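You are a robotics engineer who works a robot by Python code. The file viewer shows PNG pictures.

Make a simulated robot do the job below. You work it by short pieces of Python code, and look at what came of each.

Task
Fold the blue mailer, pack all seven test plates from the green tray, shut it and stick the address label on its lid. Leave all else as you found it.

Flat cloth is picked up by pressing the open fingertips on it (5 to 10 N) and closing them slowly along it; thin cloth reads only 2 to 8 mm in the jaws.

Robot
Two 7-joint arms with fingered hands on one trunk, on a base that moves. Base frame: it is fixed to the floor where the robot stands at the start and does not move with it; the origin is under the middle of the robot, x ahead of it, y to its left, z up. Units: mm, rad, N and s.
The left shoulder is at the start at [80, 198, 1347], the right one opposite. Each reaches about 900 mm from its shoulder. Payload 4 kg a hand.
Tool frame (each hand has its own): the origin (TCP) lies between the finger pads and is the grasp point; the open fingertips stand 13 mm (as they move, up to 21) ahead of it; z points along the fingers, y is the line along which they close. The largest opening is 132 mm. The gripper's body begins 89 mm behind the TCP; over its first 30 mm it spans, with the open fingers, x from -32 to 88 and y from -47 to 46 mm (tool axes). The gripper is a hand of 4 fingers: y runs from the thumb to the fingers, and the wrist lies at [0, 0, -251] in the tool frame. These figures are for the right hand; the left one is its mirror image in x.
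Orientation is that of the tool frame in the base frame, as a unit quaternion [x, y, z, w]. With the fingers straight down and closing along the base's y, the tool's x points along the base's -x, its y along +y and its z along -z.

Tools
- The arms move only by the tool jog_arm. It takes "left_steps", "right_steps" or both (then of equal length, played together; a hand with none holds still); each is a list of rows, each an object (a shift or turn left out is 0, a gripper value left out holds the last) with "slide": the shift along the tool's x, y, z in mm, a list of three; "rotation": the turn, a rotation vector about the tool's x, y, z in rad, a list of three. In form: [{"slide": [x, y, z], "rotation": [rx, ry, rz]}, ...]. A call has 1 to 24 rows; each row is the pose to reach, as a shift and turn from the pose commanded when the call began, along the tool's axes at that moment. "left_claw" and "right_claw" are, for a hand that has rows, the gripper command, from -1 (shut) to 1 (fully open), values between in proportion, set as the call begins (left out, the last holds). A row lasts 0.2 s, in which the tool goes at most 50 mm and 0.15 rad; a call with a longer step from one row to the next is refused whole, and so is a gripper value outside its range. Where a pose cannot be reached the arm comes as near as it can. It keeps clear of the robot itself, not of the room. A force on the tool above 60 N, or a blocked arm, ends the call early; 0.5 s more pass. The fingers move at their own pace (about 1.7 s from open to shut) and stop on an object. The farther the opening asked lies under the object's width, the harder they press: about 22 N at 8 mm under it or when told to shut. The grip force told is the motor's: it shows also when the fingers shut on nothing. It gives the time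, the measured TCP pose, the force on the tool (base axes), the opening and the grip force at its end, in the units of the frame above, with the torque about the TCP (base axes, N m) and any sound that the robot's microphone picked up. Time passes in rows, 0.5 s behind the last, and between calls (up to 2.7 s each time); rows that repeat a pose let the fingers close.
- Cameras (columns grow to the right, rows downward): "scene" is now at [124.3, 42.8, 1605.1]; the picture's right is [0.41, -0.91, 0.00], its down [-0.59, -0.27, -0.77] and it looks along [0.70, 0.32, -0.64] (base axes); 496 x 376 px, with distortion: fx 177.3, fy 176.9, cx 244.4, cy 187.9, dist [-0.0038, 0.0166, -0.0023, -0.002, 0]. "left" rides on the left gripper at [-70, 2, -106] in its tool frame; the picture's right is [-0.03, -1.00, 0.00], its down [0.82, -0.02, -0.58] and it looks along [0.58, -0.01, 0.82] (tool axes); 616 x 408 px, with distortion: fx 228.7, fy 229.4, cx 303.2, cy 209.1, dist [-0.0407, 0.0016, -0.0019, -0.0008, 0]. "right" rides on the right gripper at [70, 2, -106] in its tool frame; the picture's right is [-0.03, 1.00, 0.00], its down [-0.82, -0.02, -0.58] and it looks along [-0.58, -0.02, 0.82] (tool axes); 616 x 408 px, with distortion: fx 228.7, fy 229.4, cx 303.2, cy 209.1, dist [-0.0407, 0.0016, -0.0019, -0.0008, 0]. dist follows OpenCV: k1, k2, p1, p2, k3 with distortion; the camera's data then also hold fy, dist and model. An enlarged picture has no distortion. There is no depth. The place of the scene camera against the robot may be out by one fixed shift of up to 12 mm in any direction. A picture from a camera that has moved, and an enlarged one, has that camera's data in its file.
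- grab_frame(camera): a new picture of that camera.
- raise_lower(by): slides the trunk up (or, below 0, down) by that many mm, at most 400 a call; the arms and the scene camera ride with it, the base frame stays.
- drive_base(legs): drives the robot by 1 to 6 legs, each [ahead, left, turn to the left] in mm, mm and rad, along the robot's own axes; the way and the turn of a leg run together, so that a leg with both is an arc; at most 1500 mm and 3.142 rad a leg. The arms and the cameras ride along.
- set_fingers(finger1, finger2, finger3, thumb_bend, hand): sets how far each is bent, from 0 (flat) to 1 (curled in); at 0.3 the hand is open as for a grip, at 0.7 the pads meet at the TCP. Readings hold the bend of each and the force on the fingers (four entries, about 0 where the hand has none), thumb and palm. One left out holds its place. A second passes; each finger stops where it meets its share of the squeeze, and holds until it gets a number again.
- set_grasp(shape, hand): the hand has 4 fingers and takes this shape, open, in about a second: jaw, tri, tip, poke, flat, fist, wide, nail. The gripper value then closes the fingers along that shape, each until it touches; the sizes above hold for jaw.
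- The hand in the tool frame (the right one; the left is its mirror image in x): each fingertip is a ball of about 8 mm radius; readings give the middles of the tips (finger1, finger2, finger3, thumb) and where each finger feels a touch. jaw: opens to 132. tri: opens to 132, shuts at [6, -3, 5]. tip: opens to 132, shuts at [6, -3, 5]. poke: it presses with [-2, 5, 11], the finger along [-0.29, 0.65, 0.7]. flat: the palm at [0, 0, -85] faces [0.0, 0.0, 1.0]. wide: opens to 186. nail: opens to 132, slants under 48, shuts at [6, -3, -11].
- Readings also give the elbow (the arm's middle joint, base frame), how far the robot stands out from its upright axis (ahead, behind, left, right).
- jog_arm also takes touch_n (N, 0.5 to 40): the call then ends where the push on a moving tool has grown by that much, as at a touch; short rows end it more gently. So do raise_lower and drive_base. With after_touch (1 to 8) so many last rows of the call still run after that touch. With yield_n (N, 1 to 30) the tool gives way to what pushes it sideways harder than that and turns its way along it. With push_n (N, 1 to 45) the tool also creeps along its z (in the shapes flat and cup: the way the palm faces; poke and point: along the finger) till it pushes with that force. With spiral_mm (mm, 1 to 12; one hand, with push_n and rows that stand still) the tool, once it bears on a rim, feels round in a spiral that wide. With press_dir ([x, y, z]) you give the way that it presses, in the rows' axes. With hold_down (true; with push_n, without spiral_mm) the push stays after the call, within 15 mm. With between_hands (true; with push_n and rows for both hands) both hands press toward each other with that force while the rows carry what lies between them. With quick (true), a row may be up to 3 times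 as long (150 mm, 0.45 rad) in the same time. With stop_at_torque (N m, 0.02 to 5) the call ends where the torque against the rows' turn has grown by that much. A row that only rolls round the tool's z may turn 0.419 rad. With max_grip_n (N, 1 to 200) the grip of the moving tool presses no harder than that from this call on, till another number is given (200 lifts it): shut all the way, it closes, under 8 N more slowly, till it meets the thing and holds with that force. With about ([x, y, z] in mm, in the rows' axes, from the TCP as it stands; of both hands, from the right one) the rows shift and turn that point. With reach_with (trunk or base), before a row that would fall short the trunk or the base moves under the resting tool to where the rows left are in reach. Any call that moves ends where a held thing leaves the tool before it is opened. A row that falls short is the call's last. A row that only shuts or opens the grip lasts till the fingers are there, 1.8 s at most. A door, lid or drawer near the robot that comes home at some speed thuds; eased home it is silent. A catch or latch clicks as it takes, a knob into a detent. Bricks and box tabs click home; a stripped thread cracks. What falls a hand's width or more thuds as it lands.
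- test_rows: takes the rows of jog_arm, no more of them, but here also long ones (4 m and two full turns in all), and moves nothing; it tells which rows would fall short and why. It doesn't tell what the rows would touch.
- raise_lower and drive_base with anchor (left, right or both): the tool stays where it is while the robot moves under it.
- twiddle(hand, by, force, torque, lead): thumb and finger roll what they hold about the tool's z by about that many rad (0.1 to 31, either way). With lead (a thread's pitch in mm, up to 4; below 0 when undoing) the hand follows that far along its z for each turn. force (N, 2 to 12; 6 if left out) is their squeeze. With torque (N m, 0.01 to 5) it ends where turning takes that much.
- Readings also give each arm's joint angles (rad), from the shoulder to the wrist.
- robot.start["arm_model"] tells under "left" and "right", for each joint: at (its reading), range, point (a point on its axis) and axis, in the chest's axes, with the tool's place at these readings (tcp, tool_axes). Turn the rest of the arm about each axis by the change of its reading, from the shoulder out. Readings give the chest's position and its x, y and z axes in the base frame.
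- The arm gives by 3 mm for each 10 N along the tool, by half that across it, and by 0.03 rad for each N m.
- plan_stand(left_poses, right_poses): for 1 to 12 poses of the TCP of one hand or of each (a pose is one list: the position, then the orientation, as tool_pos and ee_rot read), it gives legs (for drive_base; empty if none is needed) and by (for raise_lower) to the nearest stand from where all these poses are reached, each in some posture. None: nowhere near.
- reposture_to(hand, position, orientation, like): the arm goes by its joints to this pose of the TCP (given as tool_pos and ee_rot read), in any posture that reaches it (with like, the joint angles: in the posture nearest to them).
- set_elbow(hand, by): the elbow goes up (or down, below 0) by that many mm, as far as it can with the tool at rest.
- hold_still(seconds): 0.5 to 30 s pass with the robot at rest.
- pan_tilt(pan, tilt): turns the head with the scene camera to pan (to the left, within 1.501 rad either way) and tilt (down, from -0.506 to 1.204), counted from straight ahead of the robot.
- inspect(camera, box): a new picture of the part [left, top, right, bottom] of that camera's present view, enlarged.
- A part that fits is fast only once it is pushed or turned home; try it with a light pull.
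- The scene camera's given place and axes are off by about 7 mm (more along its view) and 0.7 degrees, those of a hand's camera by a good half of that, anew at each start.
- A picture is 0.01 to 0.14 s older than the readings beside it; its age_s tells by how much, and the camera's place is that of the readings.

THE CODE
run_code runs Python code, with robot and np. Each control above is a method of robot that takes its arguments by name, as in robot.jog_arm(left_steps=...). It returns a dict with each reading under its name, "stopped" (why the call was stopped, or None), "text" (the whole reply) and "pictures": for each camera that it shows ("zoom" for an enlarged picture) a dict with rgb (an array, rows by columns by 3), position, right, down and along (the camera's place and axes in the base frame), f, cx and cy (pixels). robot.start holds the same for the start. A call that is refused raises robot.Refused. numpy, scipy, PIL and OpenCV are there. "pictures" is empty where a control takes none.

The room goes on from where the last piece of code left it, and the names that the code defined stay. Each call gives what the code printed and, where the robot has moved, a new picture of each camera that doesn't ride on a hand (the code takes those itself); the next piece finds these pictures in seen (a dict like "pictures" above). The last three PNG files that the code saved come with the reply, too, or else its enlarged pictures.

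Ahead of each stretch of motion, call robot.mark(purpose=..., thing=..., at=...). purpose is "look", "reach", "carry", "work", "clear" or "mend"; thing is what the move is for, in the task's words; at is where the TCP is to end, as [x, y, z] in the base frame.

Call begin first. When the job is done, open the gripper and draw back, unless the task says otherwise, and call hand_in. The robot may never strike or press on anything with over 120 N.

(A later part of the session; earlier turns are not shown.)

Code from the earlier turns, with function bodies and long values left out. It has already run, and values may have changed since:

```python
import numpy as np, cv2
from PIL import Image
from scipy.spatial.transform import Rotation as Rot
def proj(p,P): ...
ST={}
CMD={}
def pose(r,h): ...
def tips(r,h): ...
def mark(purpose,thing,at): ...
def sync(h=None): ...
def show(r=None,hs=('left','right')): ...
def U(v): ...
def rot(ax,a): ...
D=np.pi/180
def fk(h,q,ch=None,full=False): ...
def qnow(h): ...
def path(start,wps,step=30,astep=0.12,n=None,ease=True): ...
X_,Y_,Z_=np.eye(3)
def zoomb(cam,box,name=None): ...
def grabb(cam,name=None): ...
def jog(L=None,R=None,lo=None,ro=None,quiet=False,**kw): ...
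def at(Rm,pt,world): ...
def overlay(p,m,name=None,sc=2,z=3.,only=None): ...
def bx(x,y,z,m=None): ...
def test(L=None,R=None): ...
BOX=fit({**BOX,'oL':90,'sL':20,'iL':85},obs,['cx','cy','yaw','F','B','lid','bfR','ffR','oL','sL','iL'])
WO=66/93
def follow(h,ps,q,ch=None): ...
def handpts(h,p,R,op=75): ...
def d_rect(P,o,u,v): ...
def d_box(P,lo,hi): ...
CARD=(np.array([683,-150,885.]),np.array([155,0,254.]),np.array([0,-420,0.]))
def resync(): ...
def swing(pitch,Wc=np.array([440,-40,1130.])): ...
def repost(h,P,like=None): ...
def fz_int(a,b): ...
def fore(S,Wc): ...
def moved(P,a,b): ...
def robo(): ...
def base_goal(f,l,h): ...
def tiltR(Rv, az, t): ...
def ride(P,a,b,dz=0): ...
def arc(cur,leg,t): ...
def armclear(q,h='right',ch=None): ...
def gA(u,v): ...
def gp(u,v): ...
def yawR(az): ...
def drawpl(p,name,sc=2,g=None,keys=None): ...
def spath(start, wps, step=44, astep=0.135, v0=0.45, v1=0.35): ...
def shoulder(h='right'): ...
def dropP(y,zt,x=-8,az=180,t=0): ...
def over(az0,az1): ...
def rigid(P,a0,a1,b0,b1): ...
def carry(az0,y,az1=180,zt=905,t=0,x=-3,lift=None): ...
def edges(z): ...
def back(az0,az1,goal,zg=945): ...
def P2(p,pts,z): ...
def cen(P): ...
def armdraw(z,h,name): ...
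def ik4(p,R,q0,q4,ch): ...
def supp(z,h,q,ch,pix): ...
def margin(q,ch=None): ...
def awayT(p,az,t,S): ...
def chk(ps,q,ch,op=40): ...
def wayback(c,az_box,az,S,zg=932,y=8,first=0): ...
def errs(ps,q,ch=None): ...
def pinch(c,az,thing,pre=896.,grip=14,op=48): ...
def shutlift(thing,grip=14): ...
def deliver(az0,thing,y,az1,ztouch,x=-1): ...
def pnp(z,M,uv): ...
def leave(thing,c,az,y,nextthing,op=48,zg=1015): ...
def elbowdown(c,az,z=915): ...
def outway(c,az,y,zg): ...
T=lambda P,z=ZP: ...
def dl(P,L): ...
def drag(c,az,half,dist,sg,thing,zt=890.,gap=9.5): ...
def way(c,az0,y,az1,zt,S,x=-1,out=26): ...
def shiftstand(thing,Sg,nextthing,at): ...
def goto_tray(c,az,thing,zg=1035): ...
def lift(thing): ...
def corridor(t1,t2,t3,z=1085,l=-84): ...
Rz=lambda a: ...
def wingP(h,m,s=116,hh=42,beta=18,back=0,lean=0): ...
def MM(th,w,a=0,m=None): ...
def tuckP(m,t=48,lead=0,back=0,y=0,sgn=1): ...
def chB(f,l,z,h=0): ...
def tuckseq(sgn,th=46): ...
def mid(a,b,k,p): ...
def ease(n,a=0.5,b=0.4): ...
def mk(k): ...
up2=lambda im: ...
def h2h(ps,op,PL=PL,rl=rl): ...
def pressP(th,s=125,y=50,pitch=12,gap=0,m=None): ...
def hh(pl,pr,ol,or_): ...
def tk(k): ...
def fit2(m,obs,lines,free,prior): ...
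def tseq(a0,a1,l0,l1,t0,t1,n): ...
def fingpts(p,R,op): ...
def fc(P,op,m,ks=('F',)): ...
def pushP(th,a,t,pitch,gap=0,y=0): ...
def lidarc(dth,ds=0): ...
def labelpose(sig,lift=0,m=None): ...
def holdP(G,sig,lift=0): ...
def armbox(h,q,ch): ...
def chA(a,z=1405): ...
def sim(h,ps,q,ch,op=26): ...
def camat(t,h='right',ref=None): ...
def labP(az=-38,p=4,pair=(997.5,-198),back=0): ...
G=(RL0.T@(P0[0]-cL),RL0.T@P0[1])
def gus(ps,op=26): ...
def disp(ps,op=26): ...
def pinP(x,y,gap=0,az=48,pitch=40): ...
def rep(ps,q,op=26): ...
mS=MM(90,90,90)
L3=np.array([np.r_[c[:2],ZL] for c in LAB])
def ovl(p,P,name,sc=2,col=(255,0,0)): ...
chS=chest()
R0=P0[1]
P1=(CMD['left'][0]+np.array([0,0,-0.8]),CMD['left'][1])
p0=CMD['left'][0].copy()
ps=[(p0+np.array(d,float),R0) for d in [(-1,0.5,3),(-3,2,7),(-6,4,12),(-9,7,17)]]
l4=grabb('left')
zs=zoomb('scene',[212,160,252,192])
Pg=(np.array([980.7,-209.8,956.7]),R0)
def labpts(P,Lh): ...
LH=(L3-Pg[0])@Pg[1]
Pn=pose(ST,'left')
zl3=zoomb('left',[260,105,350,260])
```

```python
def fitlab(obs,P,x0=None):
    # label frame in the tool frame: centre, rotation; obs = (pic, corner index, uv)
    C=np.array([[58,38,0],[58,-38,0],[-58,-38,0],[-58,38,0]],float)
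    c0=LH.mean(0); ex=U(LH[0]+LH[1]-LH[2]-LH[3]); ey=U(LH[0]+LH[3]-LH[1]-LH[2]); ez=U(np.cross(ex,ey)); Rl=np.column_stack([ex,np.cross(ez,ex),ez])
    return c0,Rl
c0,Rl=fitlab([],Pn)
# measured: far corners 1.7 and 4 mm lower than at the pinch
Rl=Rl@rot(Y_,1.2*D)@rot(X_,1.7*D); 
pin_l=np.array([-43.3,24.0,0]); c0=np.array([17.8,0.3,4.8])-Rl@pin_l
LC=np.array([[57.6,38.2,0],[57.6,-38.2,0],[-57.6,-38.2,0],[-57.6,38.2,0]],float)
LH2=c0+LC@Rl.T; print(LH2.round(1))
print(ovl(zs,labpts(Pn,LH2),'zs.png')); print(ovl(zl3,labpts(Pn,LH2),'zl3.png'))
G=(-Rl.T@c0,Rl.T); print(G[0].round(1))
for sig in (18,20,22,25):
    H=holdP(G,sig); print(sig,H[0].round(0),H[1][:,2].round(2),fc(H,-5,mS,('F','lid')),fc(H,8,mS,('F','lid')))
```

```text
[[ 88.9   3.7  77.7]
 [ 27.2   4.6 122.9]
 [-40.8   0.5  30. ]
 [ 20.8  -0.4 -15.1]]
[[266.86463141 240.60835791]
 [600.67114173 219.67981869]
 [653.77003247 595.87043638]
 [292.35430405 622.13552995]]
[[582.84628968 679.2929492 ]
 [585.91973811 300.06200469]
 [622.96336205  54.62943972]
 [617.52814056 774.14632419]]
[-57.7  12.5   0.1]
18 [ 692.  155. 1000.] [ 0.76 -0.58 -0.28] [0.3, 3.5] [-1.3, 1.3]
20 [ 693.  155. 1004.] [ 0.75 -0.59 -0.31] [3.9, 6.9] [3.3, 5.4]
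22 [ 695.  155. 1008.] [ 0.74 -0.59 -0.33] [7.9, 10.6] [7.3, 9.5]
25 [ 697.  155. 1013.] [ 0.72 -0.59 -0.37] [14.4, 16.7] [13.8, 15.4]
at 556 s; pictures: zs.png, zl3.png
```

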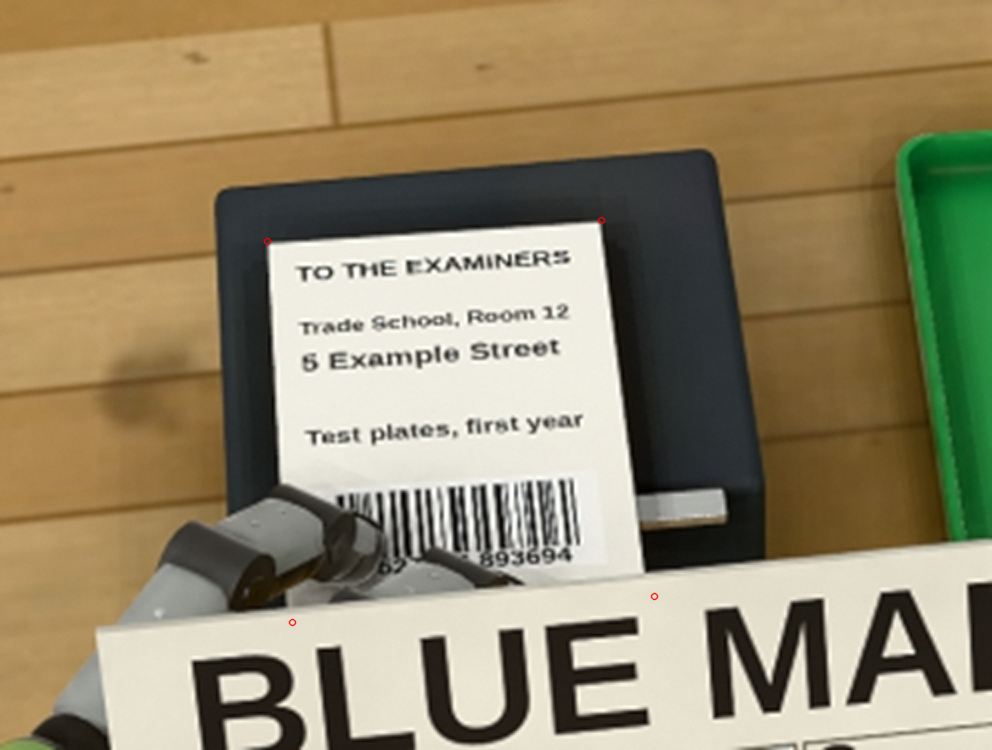

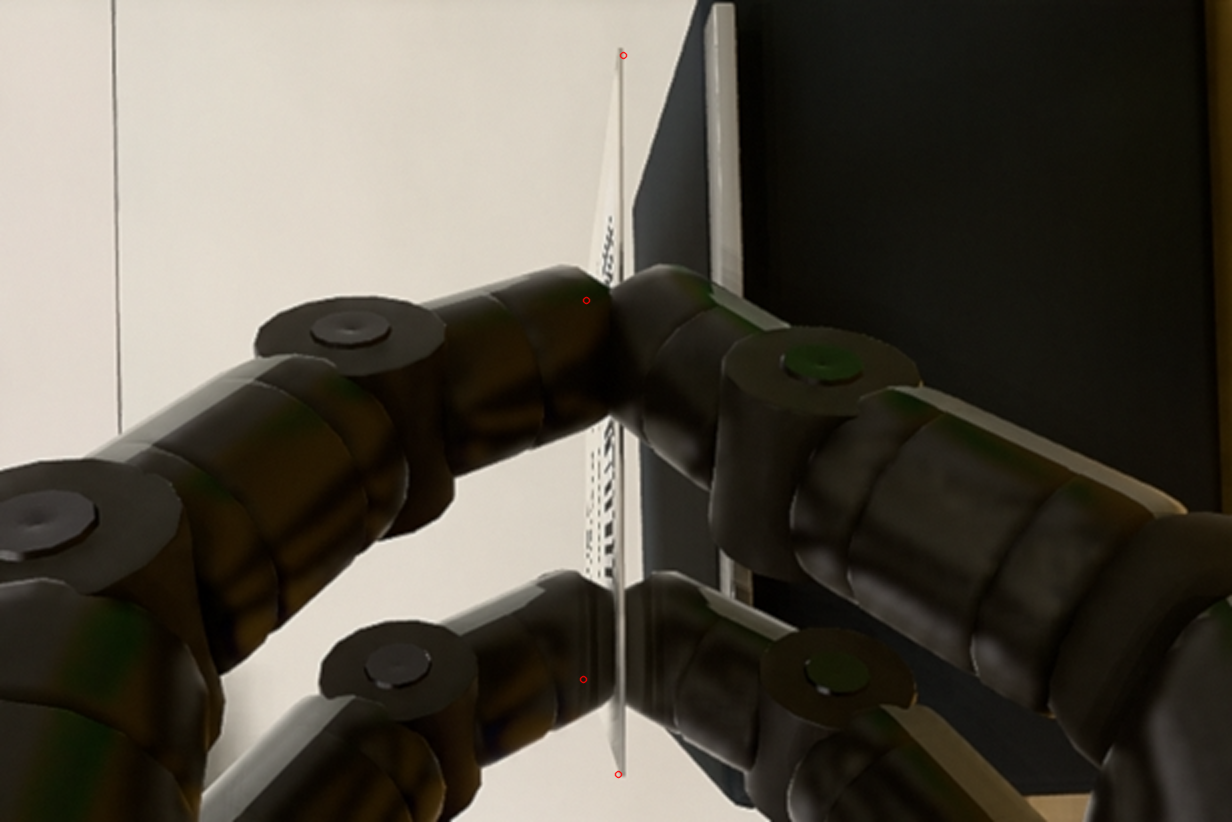

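```python
Acur=robo()
out=spath(CMD['left'],[(np.array(w,float),R0) for w in [(963,-182,1000),(955,-140,1048),(900,-50,1072)]],step=35)
qo=rep(out,qnow('left'),0)
H=holdP(G,22); H1=holdP(G,22,25)
def pinQ(x,y,gap,az,pitch,roll):
    # fingers lean toward az by pitch; roll turns the hand about the vertical first
    R=tiltR(yawR(az+90+roll),az,pitch)
    T=np.array([[sx*18,sy*5,5] for sx in (1,-1) for sy in (1,-1)],float); k=np.argmin((T@R.T)[:,2]-1e-3*T[:,0])
    return at(R,T[k],bx(x,y,85.3+8.0+gap))
qr=qnow('right')
for Ast in [Acur,(260,-60,0),(240,40,0),(215,120,0)]:
    ch=chA(Ast); Ls=ride(out[-1],Acur,Ast); Rs=ride(CMD['right'],Acur,Ast)
    print('stand',np.round(Ast),'left at',Ls[0].round(0),'right at',Rs[0].round(0))
    sim('left',spath(Ls,[H1,H]),qo,ch,0)
    for az,pitch,roll in [(48,40,0),(70,35,0),(90,35,0),(48,25,0),(70,20,0)]:
        Pp=pinQ(43,-20,6,az,pitch,roll); Pu=(Pp[0]+np.array([0,-15,45]),Pp[1])
        e,Q=follow('right',spath(Rs,[Pu,Pp]),qr,ch)
        print('    ',az,pitch,roll,'err',round(e,1),Q[-1].round(2),'hh',hh([H],[Pp],0,0),'card',min(margin(q,ch) for q in Q))
```

```text
left n 8 err 0.0 end [ 0.24 -0.34  0.77  1.19  1.73 -1.06 -1.17] q6max -0.62 q7 -1.74 -1.17 dq 0.16 arm [23 50] {'card': (20, 3), 'oR': (31, 1)}
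   gus 35 disp 23.9 {'card': (20, 3, 16), 'oR': (31, 1, 22), 'lid': (40, 1, 22), 'bench': (45, 0, 2)}
stand [ 281. -180.    0.] left at [ 900.  -50. 1072.] right at [ 675. -303. 1016.]
left n 10 err 0.0 end [ 1.09 -0.52  0.93  1.19  2.   -2.19 -0.59] q6max -1.13 q7 -1.13 -0.54 dq 0.17 arm [ 64 223] {'F': (9, 9), 'lid': (16, 9)}
     48 40 0 err 0.0 [-0.89  0.37  0.53  0.84  0.3  -1.22 -1.17] hh [10] card 180
     70 35 0 err 0.0 [-0.8   0.51  0.5   0.67  0.64 -1.33 -1.66] hh [23] card 148
     90 35 0 err 0.1 [-0.73  0.7   0.38  0.49  0.88 -1.4  -2.1 ] hh [35] card 121
     48 25 0 err 0.1 [-0.88  0.7   0.4   0.56  0.39 -1.44 -1.11] hh [15] card 193
     70 20 0 err 0.2 [-0.84  0.94  0.21  0.38  0.55 -1.44 -1.57] hh [24] card 182
stand [260 -60   0] left at [ 879.   68. 1072.] right at [ 653. -184. 1016.]
left n 8 err 0.2 end [ 0.78 -0.82  0.93  1.46  1.76 -1.75 -0.74] q6max -1.12 q7 -1.12 -0.7 dq 0.16 arm [ 65 338] {'F': (9, 7), 'lid': (16, 7)}
     48 40 0 err 0.0 [-0.69  0.03  0.73  1.07  0.49 -1.36 -1.35] hh [10] card 190
     70 35 0 err 0.1 [-0.6   0.18  0.75  0.86  0.81 -1.54 -1.76] hh [23] card 156
     90 35 0 err 0.1 [-0.54  0.34  0.7   0.67  1.03 -1.67 -2.11] hh [35] card 130
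     48 25 0 err 0.1 [-0.7   0.27  0.71  0.83  0.56 -1.65 -1.21] hh [15] card 204
     70 20 0 err 0.1 [-0.66  0.43  0.67  0.65  0.72 -1.75 -1.59] hh [24] card 191
stand [240  40   0] left at [ 859.  168. 1072.] right at [ 633.  -84. 1016.]
left n 7 err 0.2 end [ 0.33 -0.95  0.92  1.56  1.52 -1.21 -0.82] q6max -1.09 q7 -1.12 -0.78 dq 0.15 arm [ 72 430] {'F': (9, 6), 'lid': (16, 6)}
     48 40 0 err 0.1 [-0.47 -0.15  0.85  1.15  0.66 -1.43 -1.54] hh [10] card 193
     70 35 0 err 0.2 [-0.39  0.01  0.89  0.91  0.95 -1.67 -1.88] hh [23] card 160
     90 35 0 err 0.1 [-0.34  0.19  0.85  0.69  1.15 -1.83 -2.19] hh [35] card 137
     48 25 0 err 0.1 [-0.51  0.06  0.87  0.93  0.67 -1.74 -1.35] hh [15] card 216
     70 20 0 err 0.2 [-0.48  0.21  0.85  0.74  0.83 -1.87 -1.69] hh [24] card 204
stand [215 120   0] left at [ 834.  248. 1072.] right at [ 608.   -4. 1016.]
left n 7 err 0.0 end [-0.07 -0.92  0.98  1.48  1.25 -0.77 -0.72] q6max -0.77 q7 -1.12 -0.67 dq 0.16 arm [110 458] {'F': (9, 6), 'lid': (16, 6)}
     48 40 0 err 0.2 [-0.26 -0.2   0.92  1.12  0.81 -1.49 -1.72] hh [10] card 193
     70 35 0 err 0.1 [-0.21 -0.01  0.95  0.85  1.05 -1.75 -2.02] hh [23] card 160
     90 35 0 err 0.2 [-0.18  0.19  0.89  0.62  1.22 -1.92 -2.3 ] hh [35] card 138
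     48 25 0 err 0.2 [-0.33 -0.    0.94  0.92  0.76 -1.78 -1.51] hh [15] card 219
     70 20 0 err 0.1 [-0.31  0.16  0.92  0.72  0.89 -1.92 -1.82] hh [24] card 210
at 556 s; pictures: none, as the robot has not moved
```

```python
am=robot.start['arm_model']['left']; 
try: print([j['range'] for j in am['joints']])
except Exception as e: print(am.keys() if hasattr(am,'keys') else am)
Pp=pinQ(43,-20,6,70,35,0); Pu=(Pp[0]+np.array([5,-40,45]),Pp[1])
cl=spath(CMD['left'],[(np.array(w,float),R0) for w in [(963,-182,1000),(955,-140,1048),(900,-50,1072)]]+[H1],step=40)
ql=sim('left',cl,qnow('left'),chS,0); print(gus(cl,0))
wd=path(H1,[H,(H[0]+np.array([-30,0,0]),H[1]),(H[0]+np.array([-45,60,40]),H[1])]); sim('left',wd,ql,chS,8)
test(cl+wd)
cr=spath(CMD['right'],[(np.array([690,-100,1060.]),mid(CMD['right'],Pu,0.55)[1]),Pu,Pp])
qrr=sim('right',cr,qnow('right'),chS,0)
test(None,cr)
```

```text
dict_keys(['at', 'range', 'point', 'axis', 'slides', 'tcp', 'tool_axes'])
left n 15 err 0.3 end [ 1.08 -0.58  1.01  1.21  2.02 -2.21 -0.53] q6max -0.62 q7 -1.73 -0.53 dq 0.17 arm [24 51] {'card': (21, 2), 'F': (29, 14), 'lid': (30, 13), 'oR': (31, 0)}
36
left n 6 err 0.2 end [ 1.27 -0.48  1.1   1.03  2.25 -2.54 -0.35] q6max -2.19 q7 -0.59 -0.35 dq 0.11 arm [145 390] {'F': (18, 0), 'lid': (19, 1)}
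every row is in reach
Traceback (most recent call last):
  File "code286", line 9, in <module>
    cr=spath(CMD['right'],[(np.array([690,-100,1060.]),mid(CMD['right'],Pu,0.55)[1]),Pu,Pp])
                                                       ~~~^^^^^^^^^^^^^^^^^^^^^^
TypeError: mid() missing 1 required positional argument: 'p'
at 556 s; pictures: scene
```

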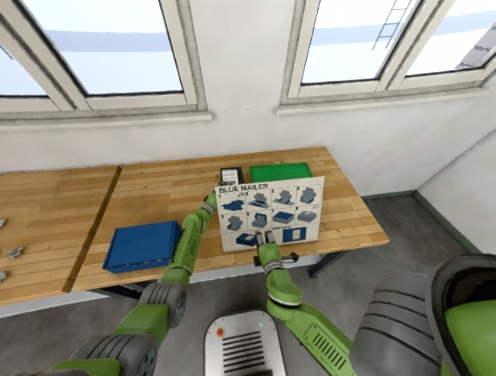

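```python
print(am['range'])
def midR(a,b,t): return a[1]@Rot.from_rotvec(t*Rot.from_matrix(a[1].T@b[1]).as_rotvec()).as_matrix()
Pu=(Pp[0]+np.array([5,-55,50]),Pp[1])
cr=spath(CMD['right'],[(np.array([690,-120,1050.]),midR(CMD['right'],Pu,0.5)),Pu])
print(len(cl),len(cr))
cr2=[CMD['right']]*(len(cl)+1-len(cr))+cr if len(cr)<=len(cl) else cr
qrr=sim('right',cr2,qnow('right'),chS,0)
def armpts(h,q,ch,P,op):
    p,R,J,AX=fk(h,q,ch,True); J=np.array(J); X,r=handpts(h,*P,op)
    F=np.r_[np.linspace(J[1],J[3],8),np.linspace(J[3],J[5],12)]; return np.r_[X,F],np.r_[r,[55]*8,[48]*12]
def aa(pl,pr,ql,qr,ol=0,or_=0):
    n=max(len(pl),len(pr)); pl=pl+[pl[-1]]*(n-len(pl)); pr=pr+[pr[-1]]*(n-len(pr))
    QL=follow('left',pl,ql,chS)[1]; QR=follow('right',pr,qr,chS)[1]; o=[]
    for a,b,u,v in zip(pl,pr,QL,QR):
        A_,ra=armpts('left',u,chS,a,ol); B_,rb=armpts('right',v,chS,b,or_); o.append(round((np.linalg.norm(A_[:,None]-B_[None],axis=2)-ra[:,None]-rb[None]).min()))
    return o
print(aa(cl,cr2,qnow('left'),qnow('right')))
print([ (round(d_rect(labpts(P,LH2),*CARD).min()), round(d_box(labpts(P,LH2),bx(-83,-122,0),bx(83,122,86)).min())) for P in cl])
test(cl,cr2)
```

```text
[[-1.8675, 1.8675], [-1.15192, 2.16421], [-0.45379, 1.65806], [0.03491, 2.56563], [-2.86234, 2.86234], [-2.86234, 2.86234], [-3.00197, 3.00197]]
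15 12
right n 16 err 0.1 end [-0.71  0.3   0.77  0.8   0.76 -1.58 -1.61] q6max -0.98 q7 -1.89 -1.54 dq 0.19 arm [232 117] {}
[160, 164, 178, 197, 197, 182, 161, 142, 127, 112, 95, 69, 57, 61, 65, 66]
[(190, 252), (172, 237), (153, 225), (135, 203), (115, 178), (102, 152), (102, 129), (114, 112), (133, 105), (156, 101), (182, 96), (209, 68), (235, 43), (253, 30), (259, 23)]
every row is in reach
at 556 s; pictures: scene
```

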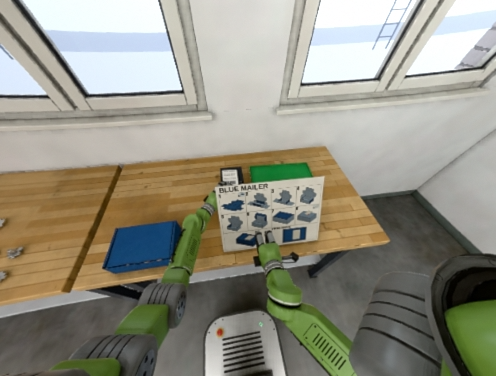

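```python
mark('carry','address label',H[0])
jog(L=cl,R=cr2)
print(qnow('left'),qnow('right'))
Pn=pose(ST,'left'); print((Pn[0]-H1[0]).round(1))
s=grabb('scene'); u=proj(s,bx(0,0,85))[0]; print(u)
zs=zoomb('scene',[int(u[0])-45,int(u[1])-34,int(u[0])+45,int(u[1])+34]); 
im=overlay(zs,mS,None,sc=2,only=['lid','F','sR','sL'])
def ov2(p,name,sc=2,only=('lid','F','sR','sL'),P=None):
    im=overlay(p,mS,None,sc=sc,only=list(only))
    sets=[(np.array([bx(x,y-19.7,85) for x,y,_ in LC]),(0,255,0))]
    if P is not None: sets.append((labpts(P,LH2),(255,0,0)))
    for X,col in sets:
        for v in (proj(p,X)+0.5)*sc-0.5: cv2.circle(im,tuple(v.round().astype(int).tolist()),3,col,1,cv2.LINE_AA)
    Image.fromarray(im).save(name)
ov2(zs,'a.png',P=Pn); r1=grabb('right'); ov2(r1,'b.png',P=Pn); l1=grabb('left'); ov2(l1,'c.png',P=Pn)
```

```text
t 559.9 stopped: None
left p [ 696.   152.5 1033.8] z [ 0.74 -0.58 -0.34] y [ 0.41 -0.01  0.91] F [-0.1 -0.5  0.4] open 0.0 grip 15.8 ff [0.1, 14.1, 14.0, 0.0, 0.1, 0.0]
right p [ 801.1   95.8 1041.8] z [ 0.19  0.54 -0.82] y [-0.94  0.34  0.  ] F [ 0.5 -0.1  0.4] open 0.0 grip 14.3 ff [0.0, 0.0, 0.0, 0.0, 0.0, 0.0]
  | left_touch: [-, [18.0, 1.0, 5.1], [18.1, 0.3, 4.9], -] | left joints allow a turn about the tool's z of: [2.618, -3.84] | right joints allow a turn about the tool's z of: [4.712, -1.396] | stops so far: 1
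[ 1.08  -0.578  0.984  1.236  2.018 -2.206 -0.536] [-0.705  0.333  0.592  0.979  0.784 -1.627 -1.578]
[ 1.2 -2.5  1.3]
[143.45778352 242.26965424]
at 560 s; pictures: scene, a.png, b.png, c.png
```

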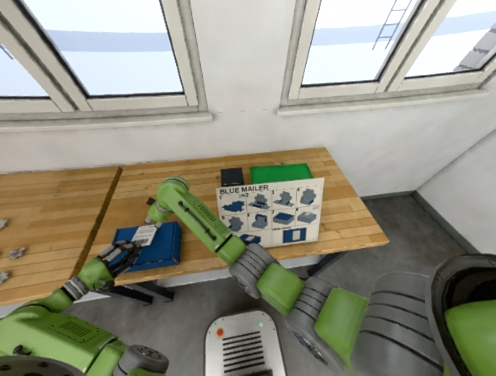

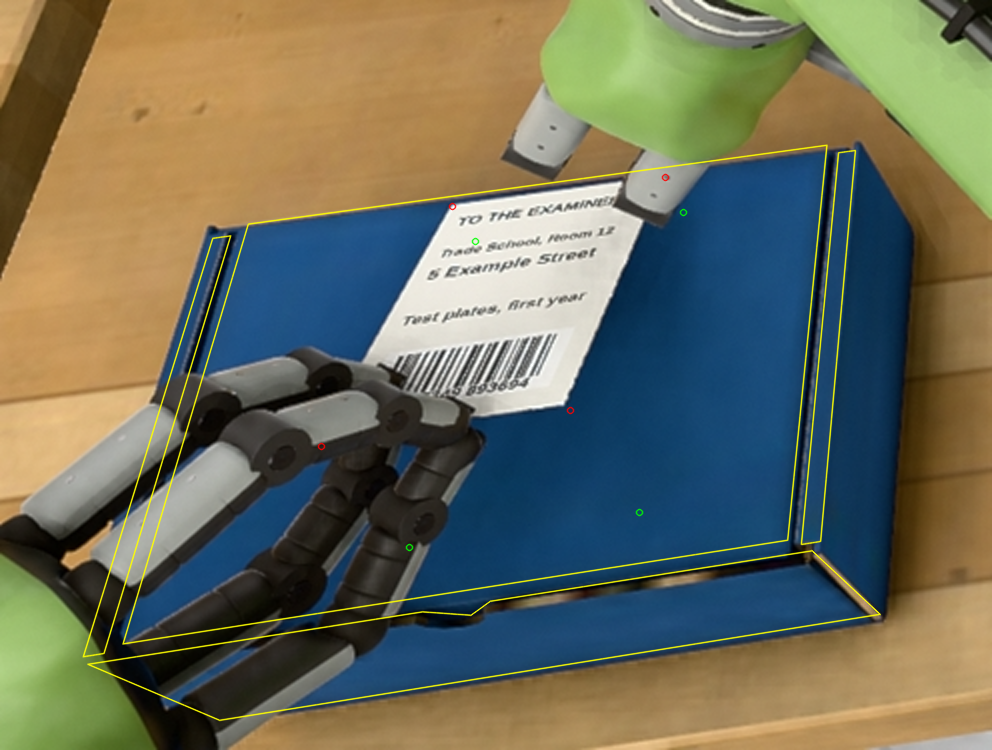

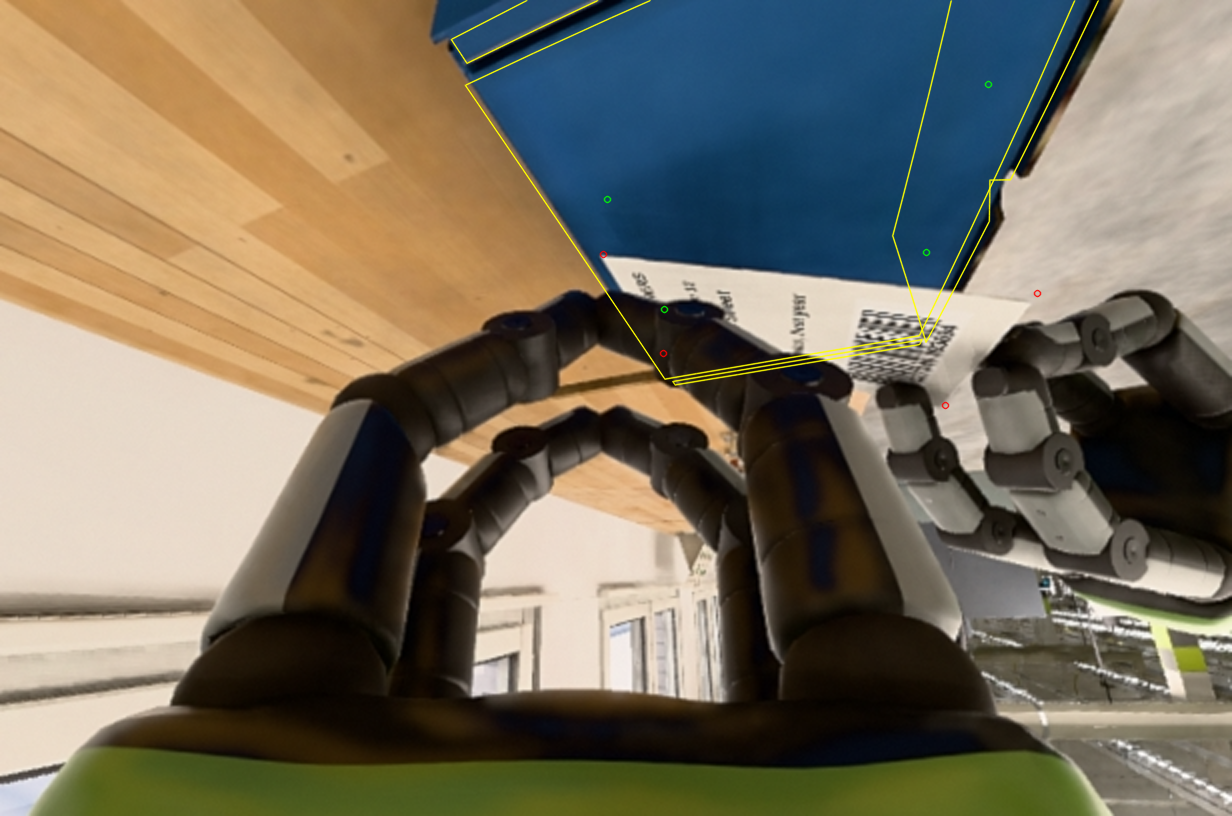

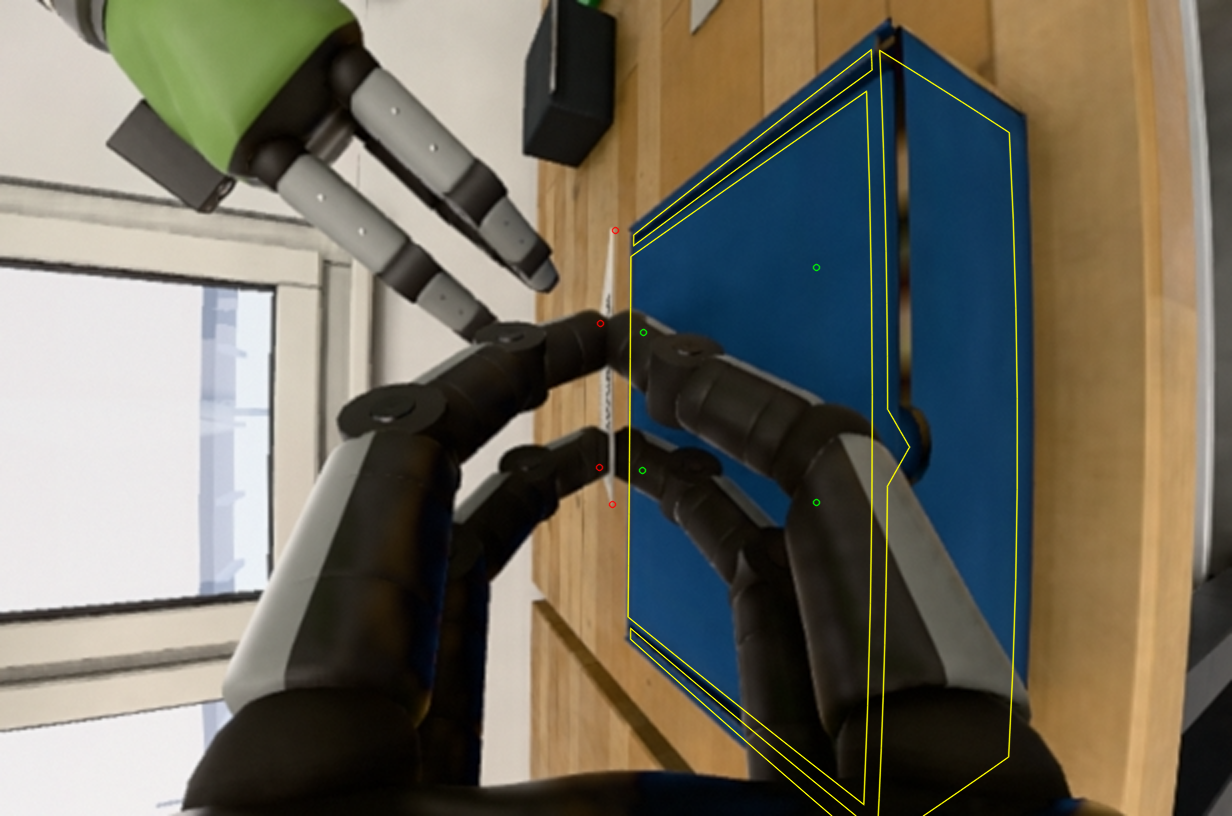

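```python
BOX['cx']=741.8; BOX['cy']=162.0; mS=MM(90,90,90)
sync()
H=holdP(G,22,0.3)
Pp=pinQ(43,-20,5.9+0.6+7,70,35,0)
dl=path(CMD['left'],[H],n=5); dr=spath(CMD['right'],[(Pp[0]+np.array([0,-15,14]),Pp[1]),Pp],step=20); 
print(len(dr),hh(dl,dr,0,0))
# clearance of the right hand from the label on the way
def dlab(Pl,Pr):
    X,r_=fingpts(*Pr,-5); c=Pl[0]+Pl[1]@c0; Rw=Pl[1]@Rl; Y=(X-c)@Rw
    return round(float((d_box(Y,[-58,-38,-0.4],[58,38,0.4])-r_).min()),1)
print([dlab(dl[min(i,4)],P) for i,P in enumerate(dr)])
jog(L=dl,R=dr)
Pn=pose(ST,'left'); print((Pn[0]-H[0]).round(1),(pose(ST,'right')[0]-Pp[0]).round(1))
zs=zoomb('scene',[int(u[0])-45,int(u[1])-34,int(u[0])+45,int(u[1])+34]); ov2(zs,'a.png',P=Pn); r1=grabb('right'); ov2(r1,'b.png',P=Pn); l1=zoomb('left',[220,60,420,300]); ov2(l1,'c.png',P=Pn)
```

```text
5 [58, 44, 33, 26, 25]
[22.1, 16.8, 12.4, 7.5, 6.4]
t 561.3 stopped: None
left p [ 692.5  154.5 1006.4] z [ 0.74 -0.59 -0.33] y [ 0.41 -0.01  0.91] F [ 0.4  0.1 -0.5] open 0.0 grip 15.6 ff [0.0, 14.2, 14.0, 0.1, 0.1, 0.1]
right p [ 795.6  151.7 1001.9] z [ 0.2   0.54 -0.82] y [-0.94  0.34 -0.  ] F [ 0.  -0.2  0.1] open 0.0 grip 13.6 ff [0.0, 0.0, 0.0, 0.1, 0.0, 0.0]
  | left_touch: [-, [16.8, 0.8, 5.0], [18.3, -0.2, 4.6], -] | left joints allow a turn about the tool's z of: [2.443, -4.014] | right joints allow a turn about the tool's z of: [4.712, -1.396] | stops so far: 1
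[-0.   0.1 -1.4] [ 1.9 -0.1  0.9]
at 561 s; pictures: scene, a.png, b.png, c.png
```

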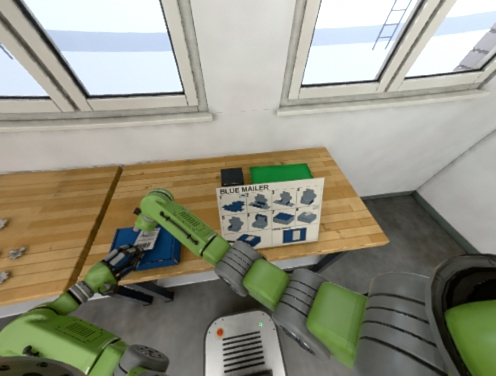

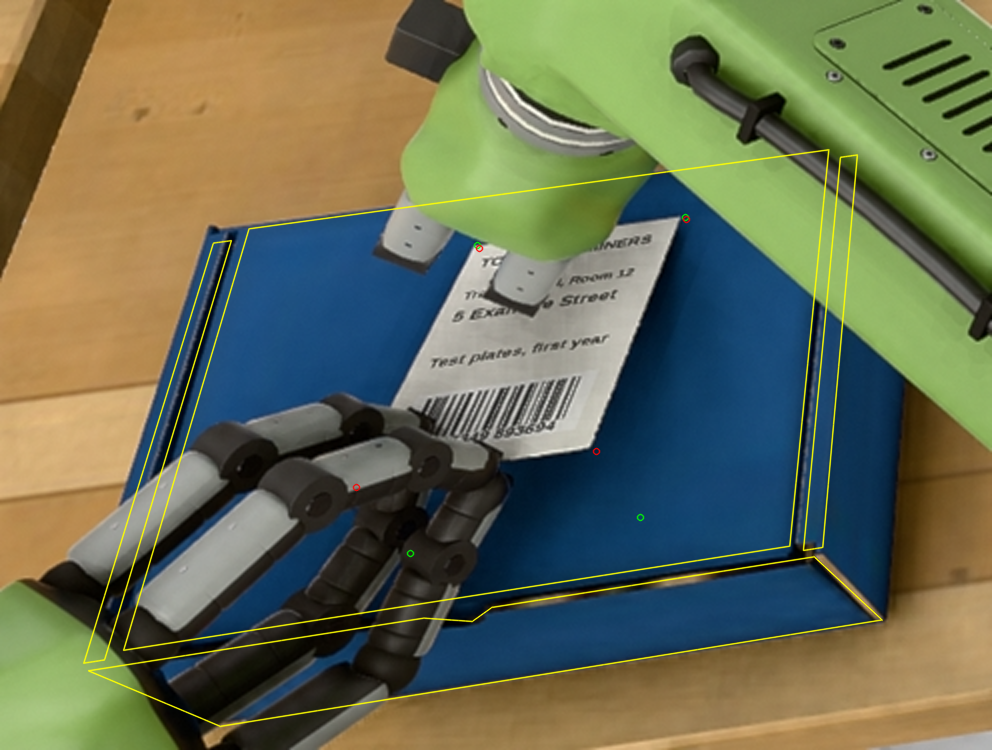

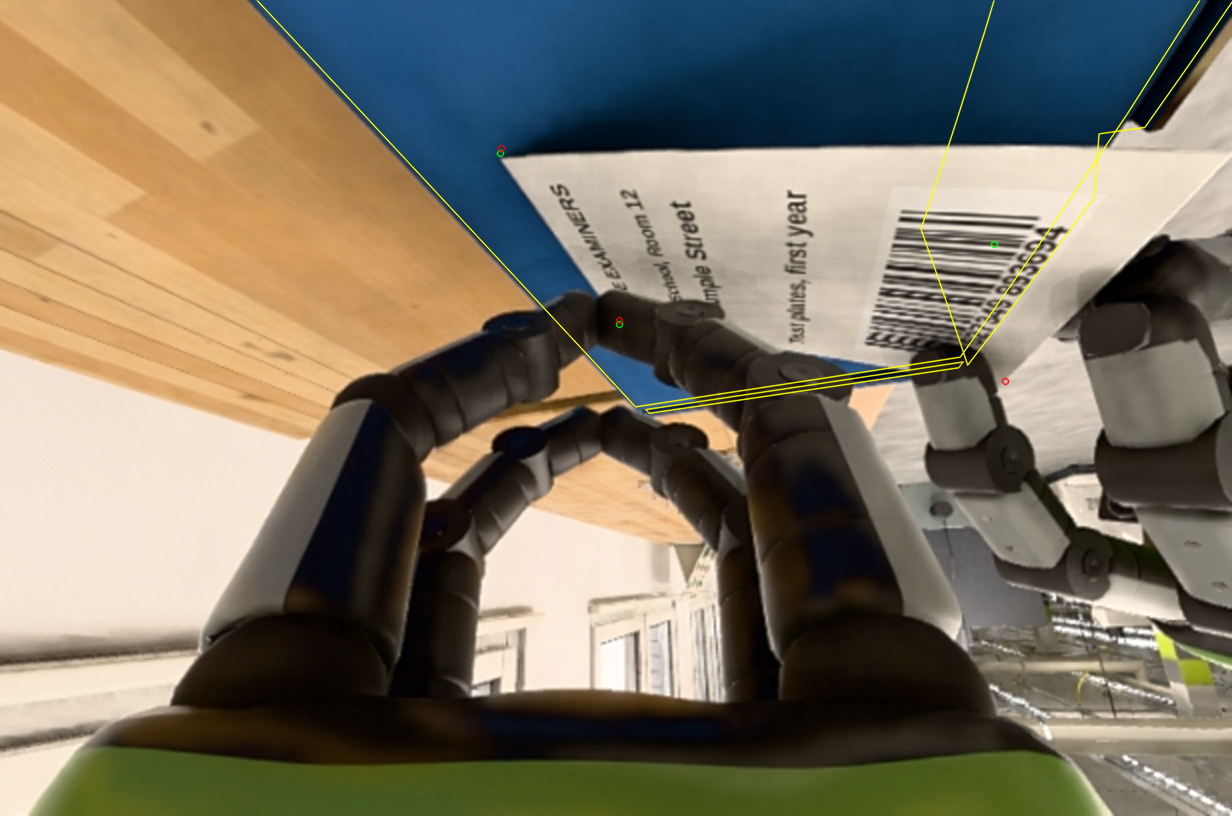

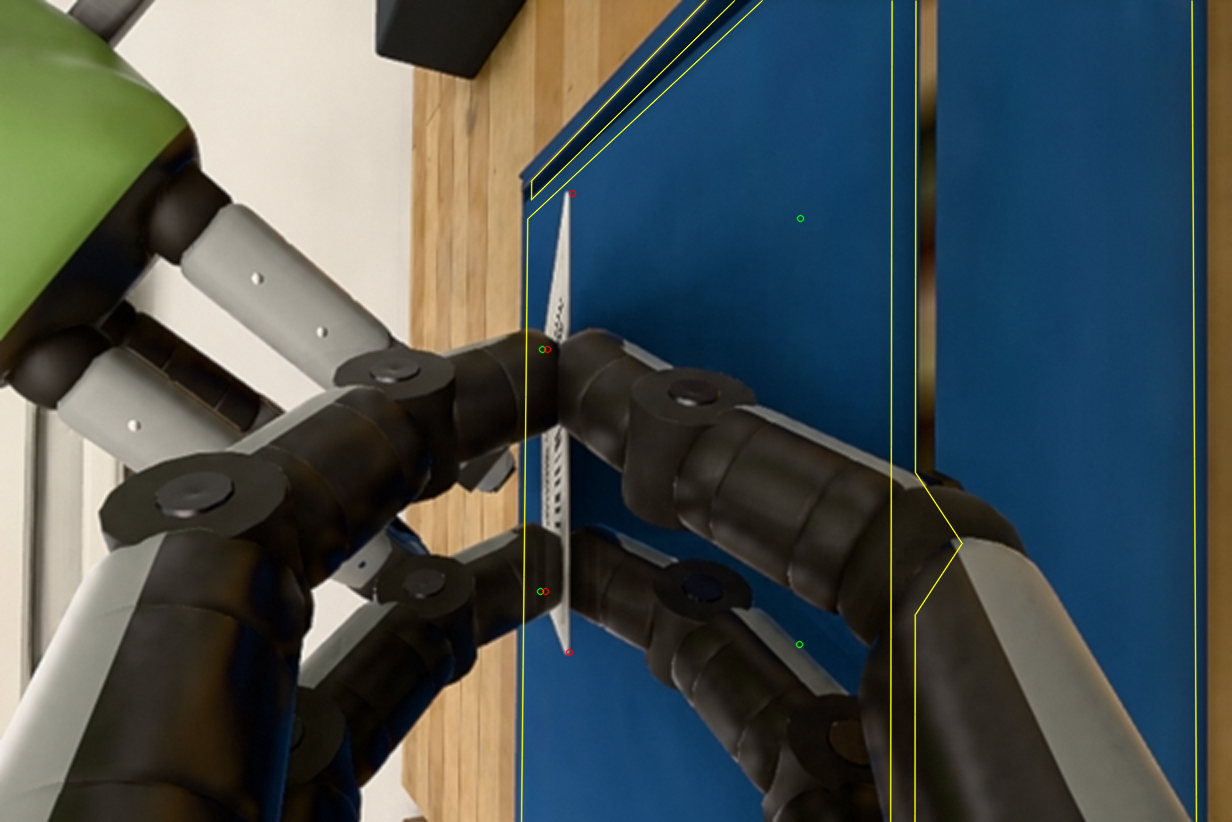

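```python
Pr=CMD['right']; Pq=pinQ(42,-20,6.5,70,35,0)
mark('work','address label',Pq[0])
sync('right'); Pr=CMD['right']
tgt=(np.r_[Pq[0][:2],Pr[0][2]-6],Pq[1])
pd=[float(v) for v in Pq[1].T@np.array([0,0,-1.])]
jog(R=path(Pr,[tgt],n=2)+[tgt]*6,push_n=3,press_dir=pd,hold_down=True)
show(hs=['left'])
print(tips(ST,'right').round(1), Pq[0].round(1))
Pn=pose(ST,'left')
r1=grabb('right'); ov2(r1,'b.png',P=Pn); l1=zoomb('left',[220,60,420,300]); ov2(l1,'c.png',P=Pn)
```

```text
t 563.1 stopped: None
right p [793.6 153.  992.8] z [ 0.2   0.54 -0.82] y [-0.94  0.34 -0.  ] F [0.7 0.9 3.2] open 0.0 grip 13.9 ff [0.0, 0.0, 0.0, 0.0, 0.1, 0.0]
  | left_mean force: [0.26, -0.03, -0.75] | left_touch: [-, [17.8, 0.3, 5.0], [18.0, -0.1, 5.2], -] | right_mean force: [0.35, 0.71, 2.6] | right_still pressing with: 3 | right joints allow a turn about the tool's z of: [4.712, -1.396] | stops so far: 1
t 563.1 stopped: None
left p [ 692.2  154.6 1006.5] z [ 0.74 -0.59 -0.33] y [ 0.41 -0.01  0.91] F [-0.5 -0.4 -0.4] open 0.0 grip 15.9 ff [0.0, 13.7, 14.3, 0.0, 0.0, 0.0]
  | left_mean force: [0.26, -0.03, -0.75] | left_touch: [-, [17.8, 0.3, 5.0], [18.0, -0.1, 5.2], -] | right_mean force: [0.35, 0.71, 2.6] | right_still pressing with: 3 | right joints allow a turn about the tool's z of: [4.712, -1.396] | stops so far: 1
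[[784.6 143.3 979. ]
 [794.  171.4 999.2]
 [804.5 168.3 999.6]
 [794.  138.2 977.4]] [792.7 151.8 994. ]
at 563 s; pictures: scene, b.png, c.png
```

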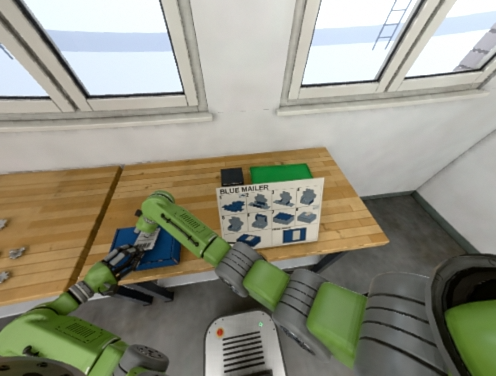

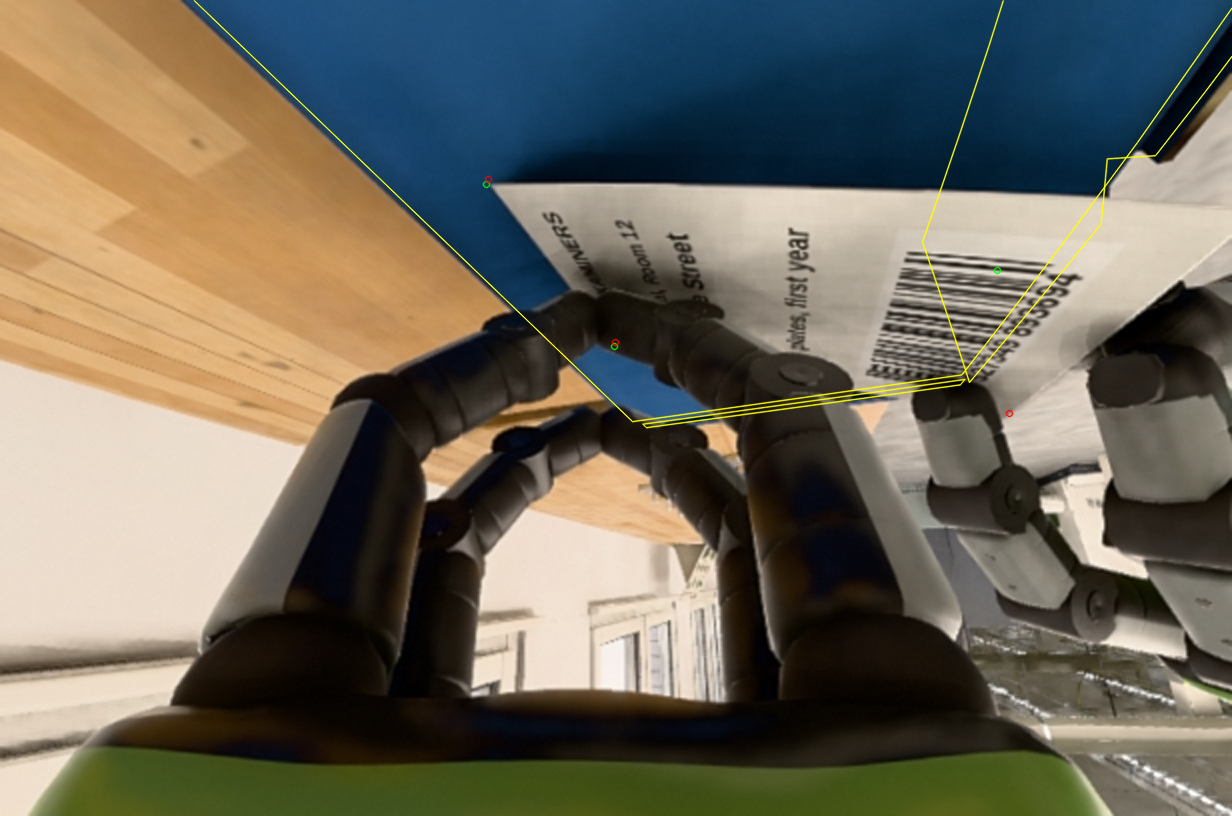

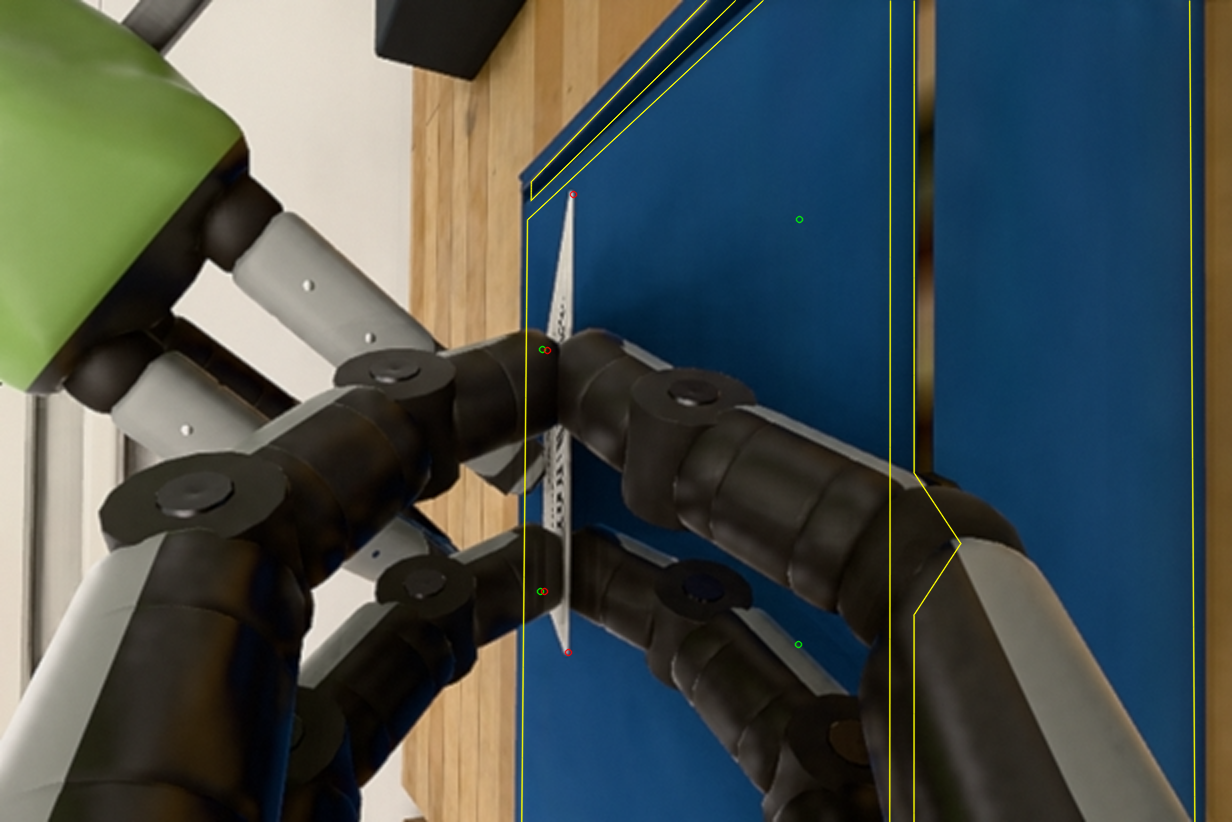

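```python
sync('left'); Hn=CMD['left']; yv=Hn[1][:,1]
w=[(Hn[0]+yv*d,Hn[1]) for d in (1.5,3,4)]
b=w[-1][0]
w+=[(b+np.array([-d,0,0.12*d]),Hn[1]) for d in (3,8,13,18,24,31)]
LE=(np.array([640,290,1075.]),rot(Z_,22*D)@Hn[1])
w2=spath(w[-1],[(w[-1][0]+np.array([-16,25,14]),midR(Hn,LE,0.15)),LE],v0=0.3)
print([fc(P,8,mS,('F','lid')) for P in w+w2[:3]])
sim('left',w+w2,qnow('left'),chS,8); print(hh(w+w2,[pose(ST,'right')],8,0))
test(w+w2)
```

```text
[[7.3, 9.5], [8.2, 10.3], [8.8, 10.9], [10.6, 12.8], [13.5, 15.5], [16.6, 18.7], [19.4, 21.4], [23.0, 24.5], [27.1, 25.3], [32.7, 30.7], [51.5, 50.9], [69.1, 68.7]]
left n 14 err 0.2 end [ 1.41 -0.52  1.06  1.23  2.02 -2.19 -0.41] q6max -2.18 q7 -0.6 -0.41 dq 0.09 arm [137 388] {'F': (9, 0), 'lid': (15, 0)}
[20, 19, 19, 22, 26, 30, 33, 37, 42, 53, 77, 97, 126, 136]
every row is in reach
at 563 s; pictures: scene
```

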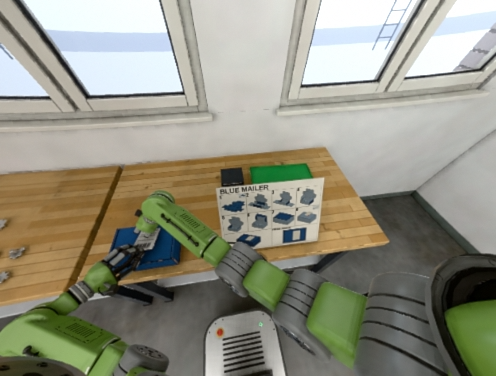

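```python
mark('clear','address label',LE[0])
jog(L=w,lo=8*WO); show(hs=['right'])
print(tips(ST,'right').round(1))
zs=zoomb('scene',[int(u[0])-45,int(u[1])-34,int(u[0])+45,int(u[1])+34]); ov2(zs,'a.png'); r1=grabb('right'); ov2(r1,'b.png'); l1=zoomb('left',[220,60,460,320]); ov2(l1,'c.png')
```

```text
t 565.4 stopped: None
left p [ 661.2  156.1 1016.5] z [ 0.74 -0.58 -0.33] y [ 0.41 -0.01  0.91] F [-0.5 -0.6 -0.1] open 6.7 grip 0.0 ff [0.0, 0.0, 0.0, 0.0, 0.1, 0.0]
  | right_still pressing with: 3 | left joints allow a turn about the tool's z of: [2.618, -3.84] | stops so far: 1
t 565.4 stopped: None
right p [792.5 150.9 991. ] z [ 0.2   0.54 -0.82] y [-0.94  0.34 -0.  ] F [ 0.2  0.4 -0.5] open 0.0 grip 13.9 ff [0.0, 0.0, 0.0, 0.1, 0.1, 0.1]
  | right_still pressing with: 3 | left joints allow a turn about the tool's z of: [2.618, -3.84] | stops so far: 1
[[783.4 141.1 977.2]
 [793.  169.3 997.3]
 [803.4 166.1 997.8]
 [792.9 136.  975.7]]
at 565 s; pictures: scene, a.png, b.png, c.png
```

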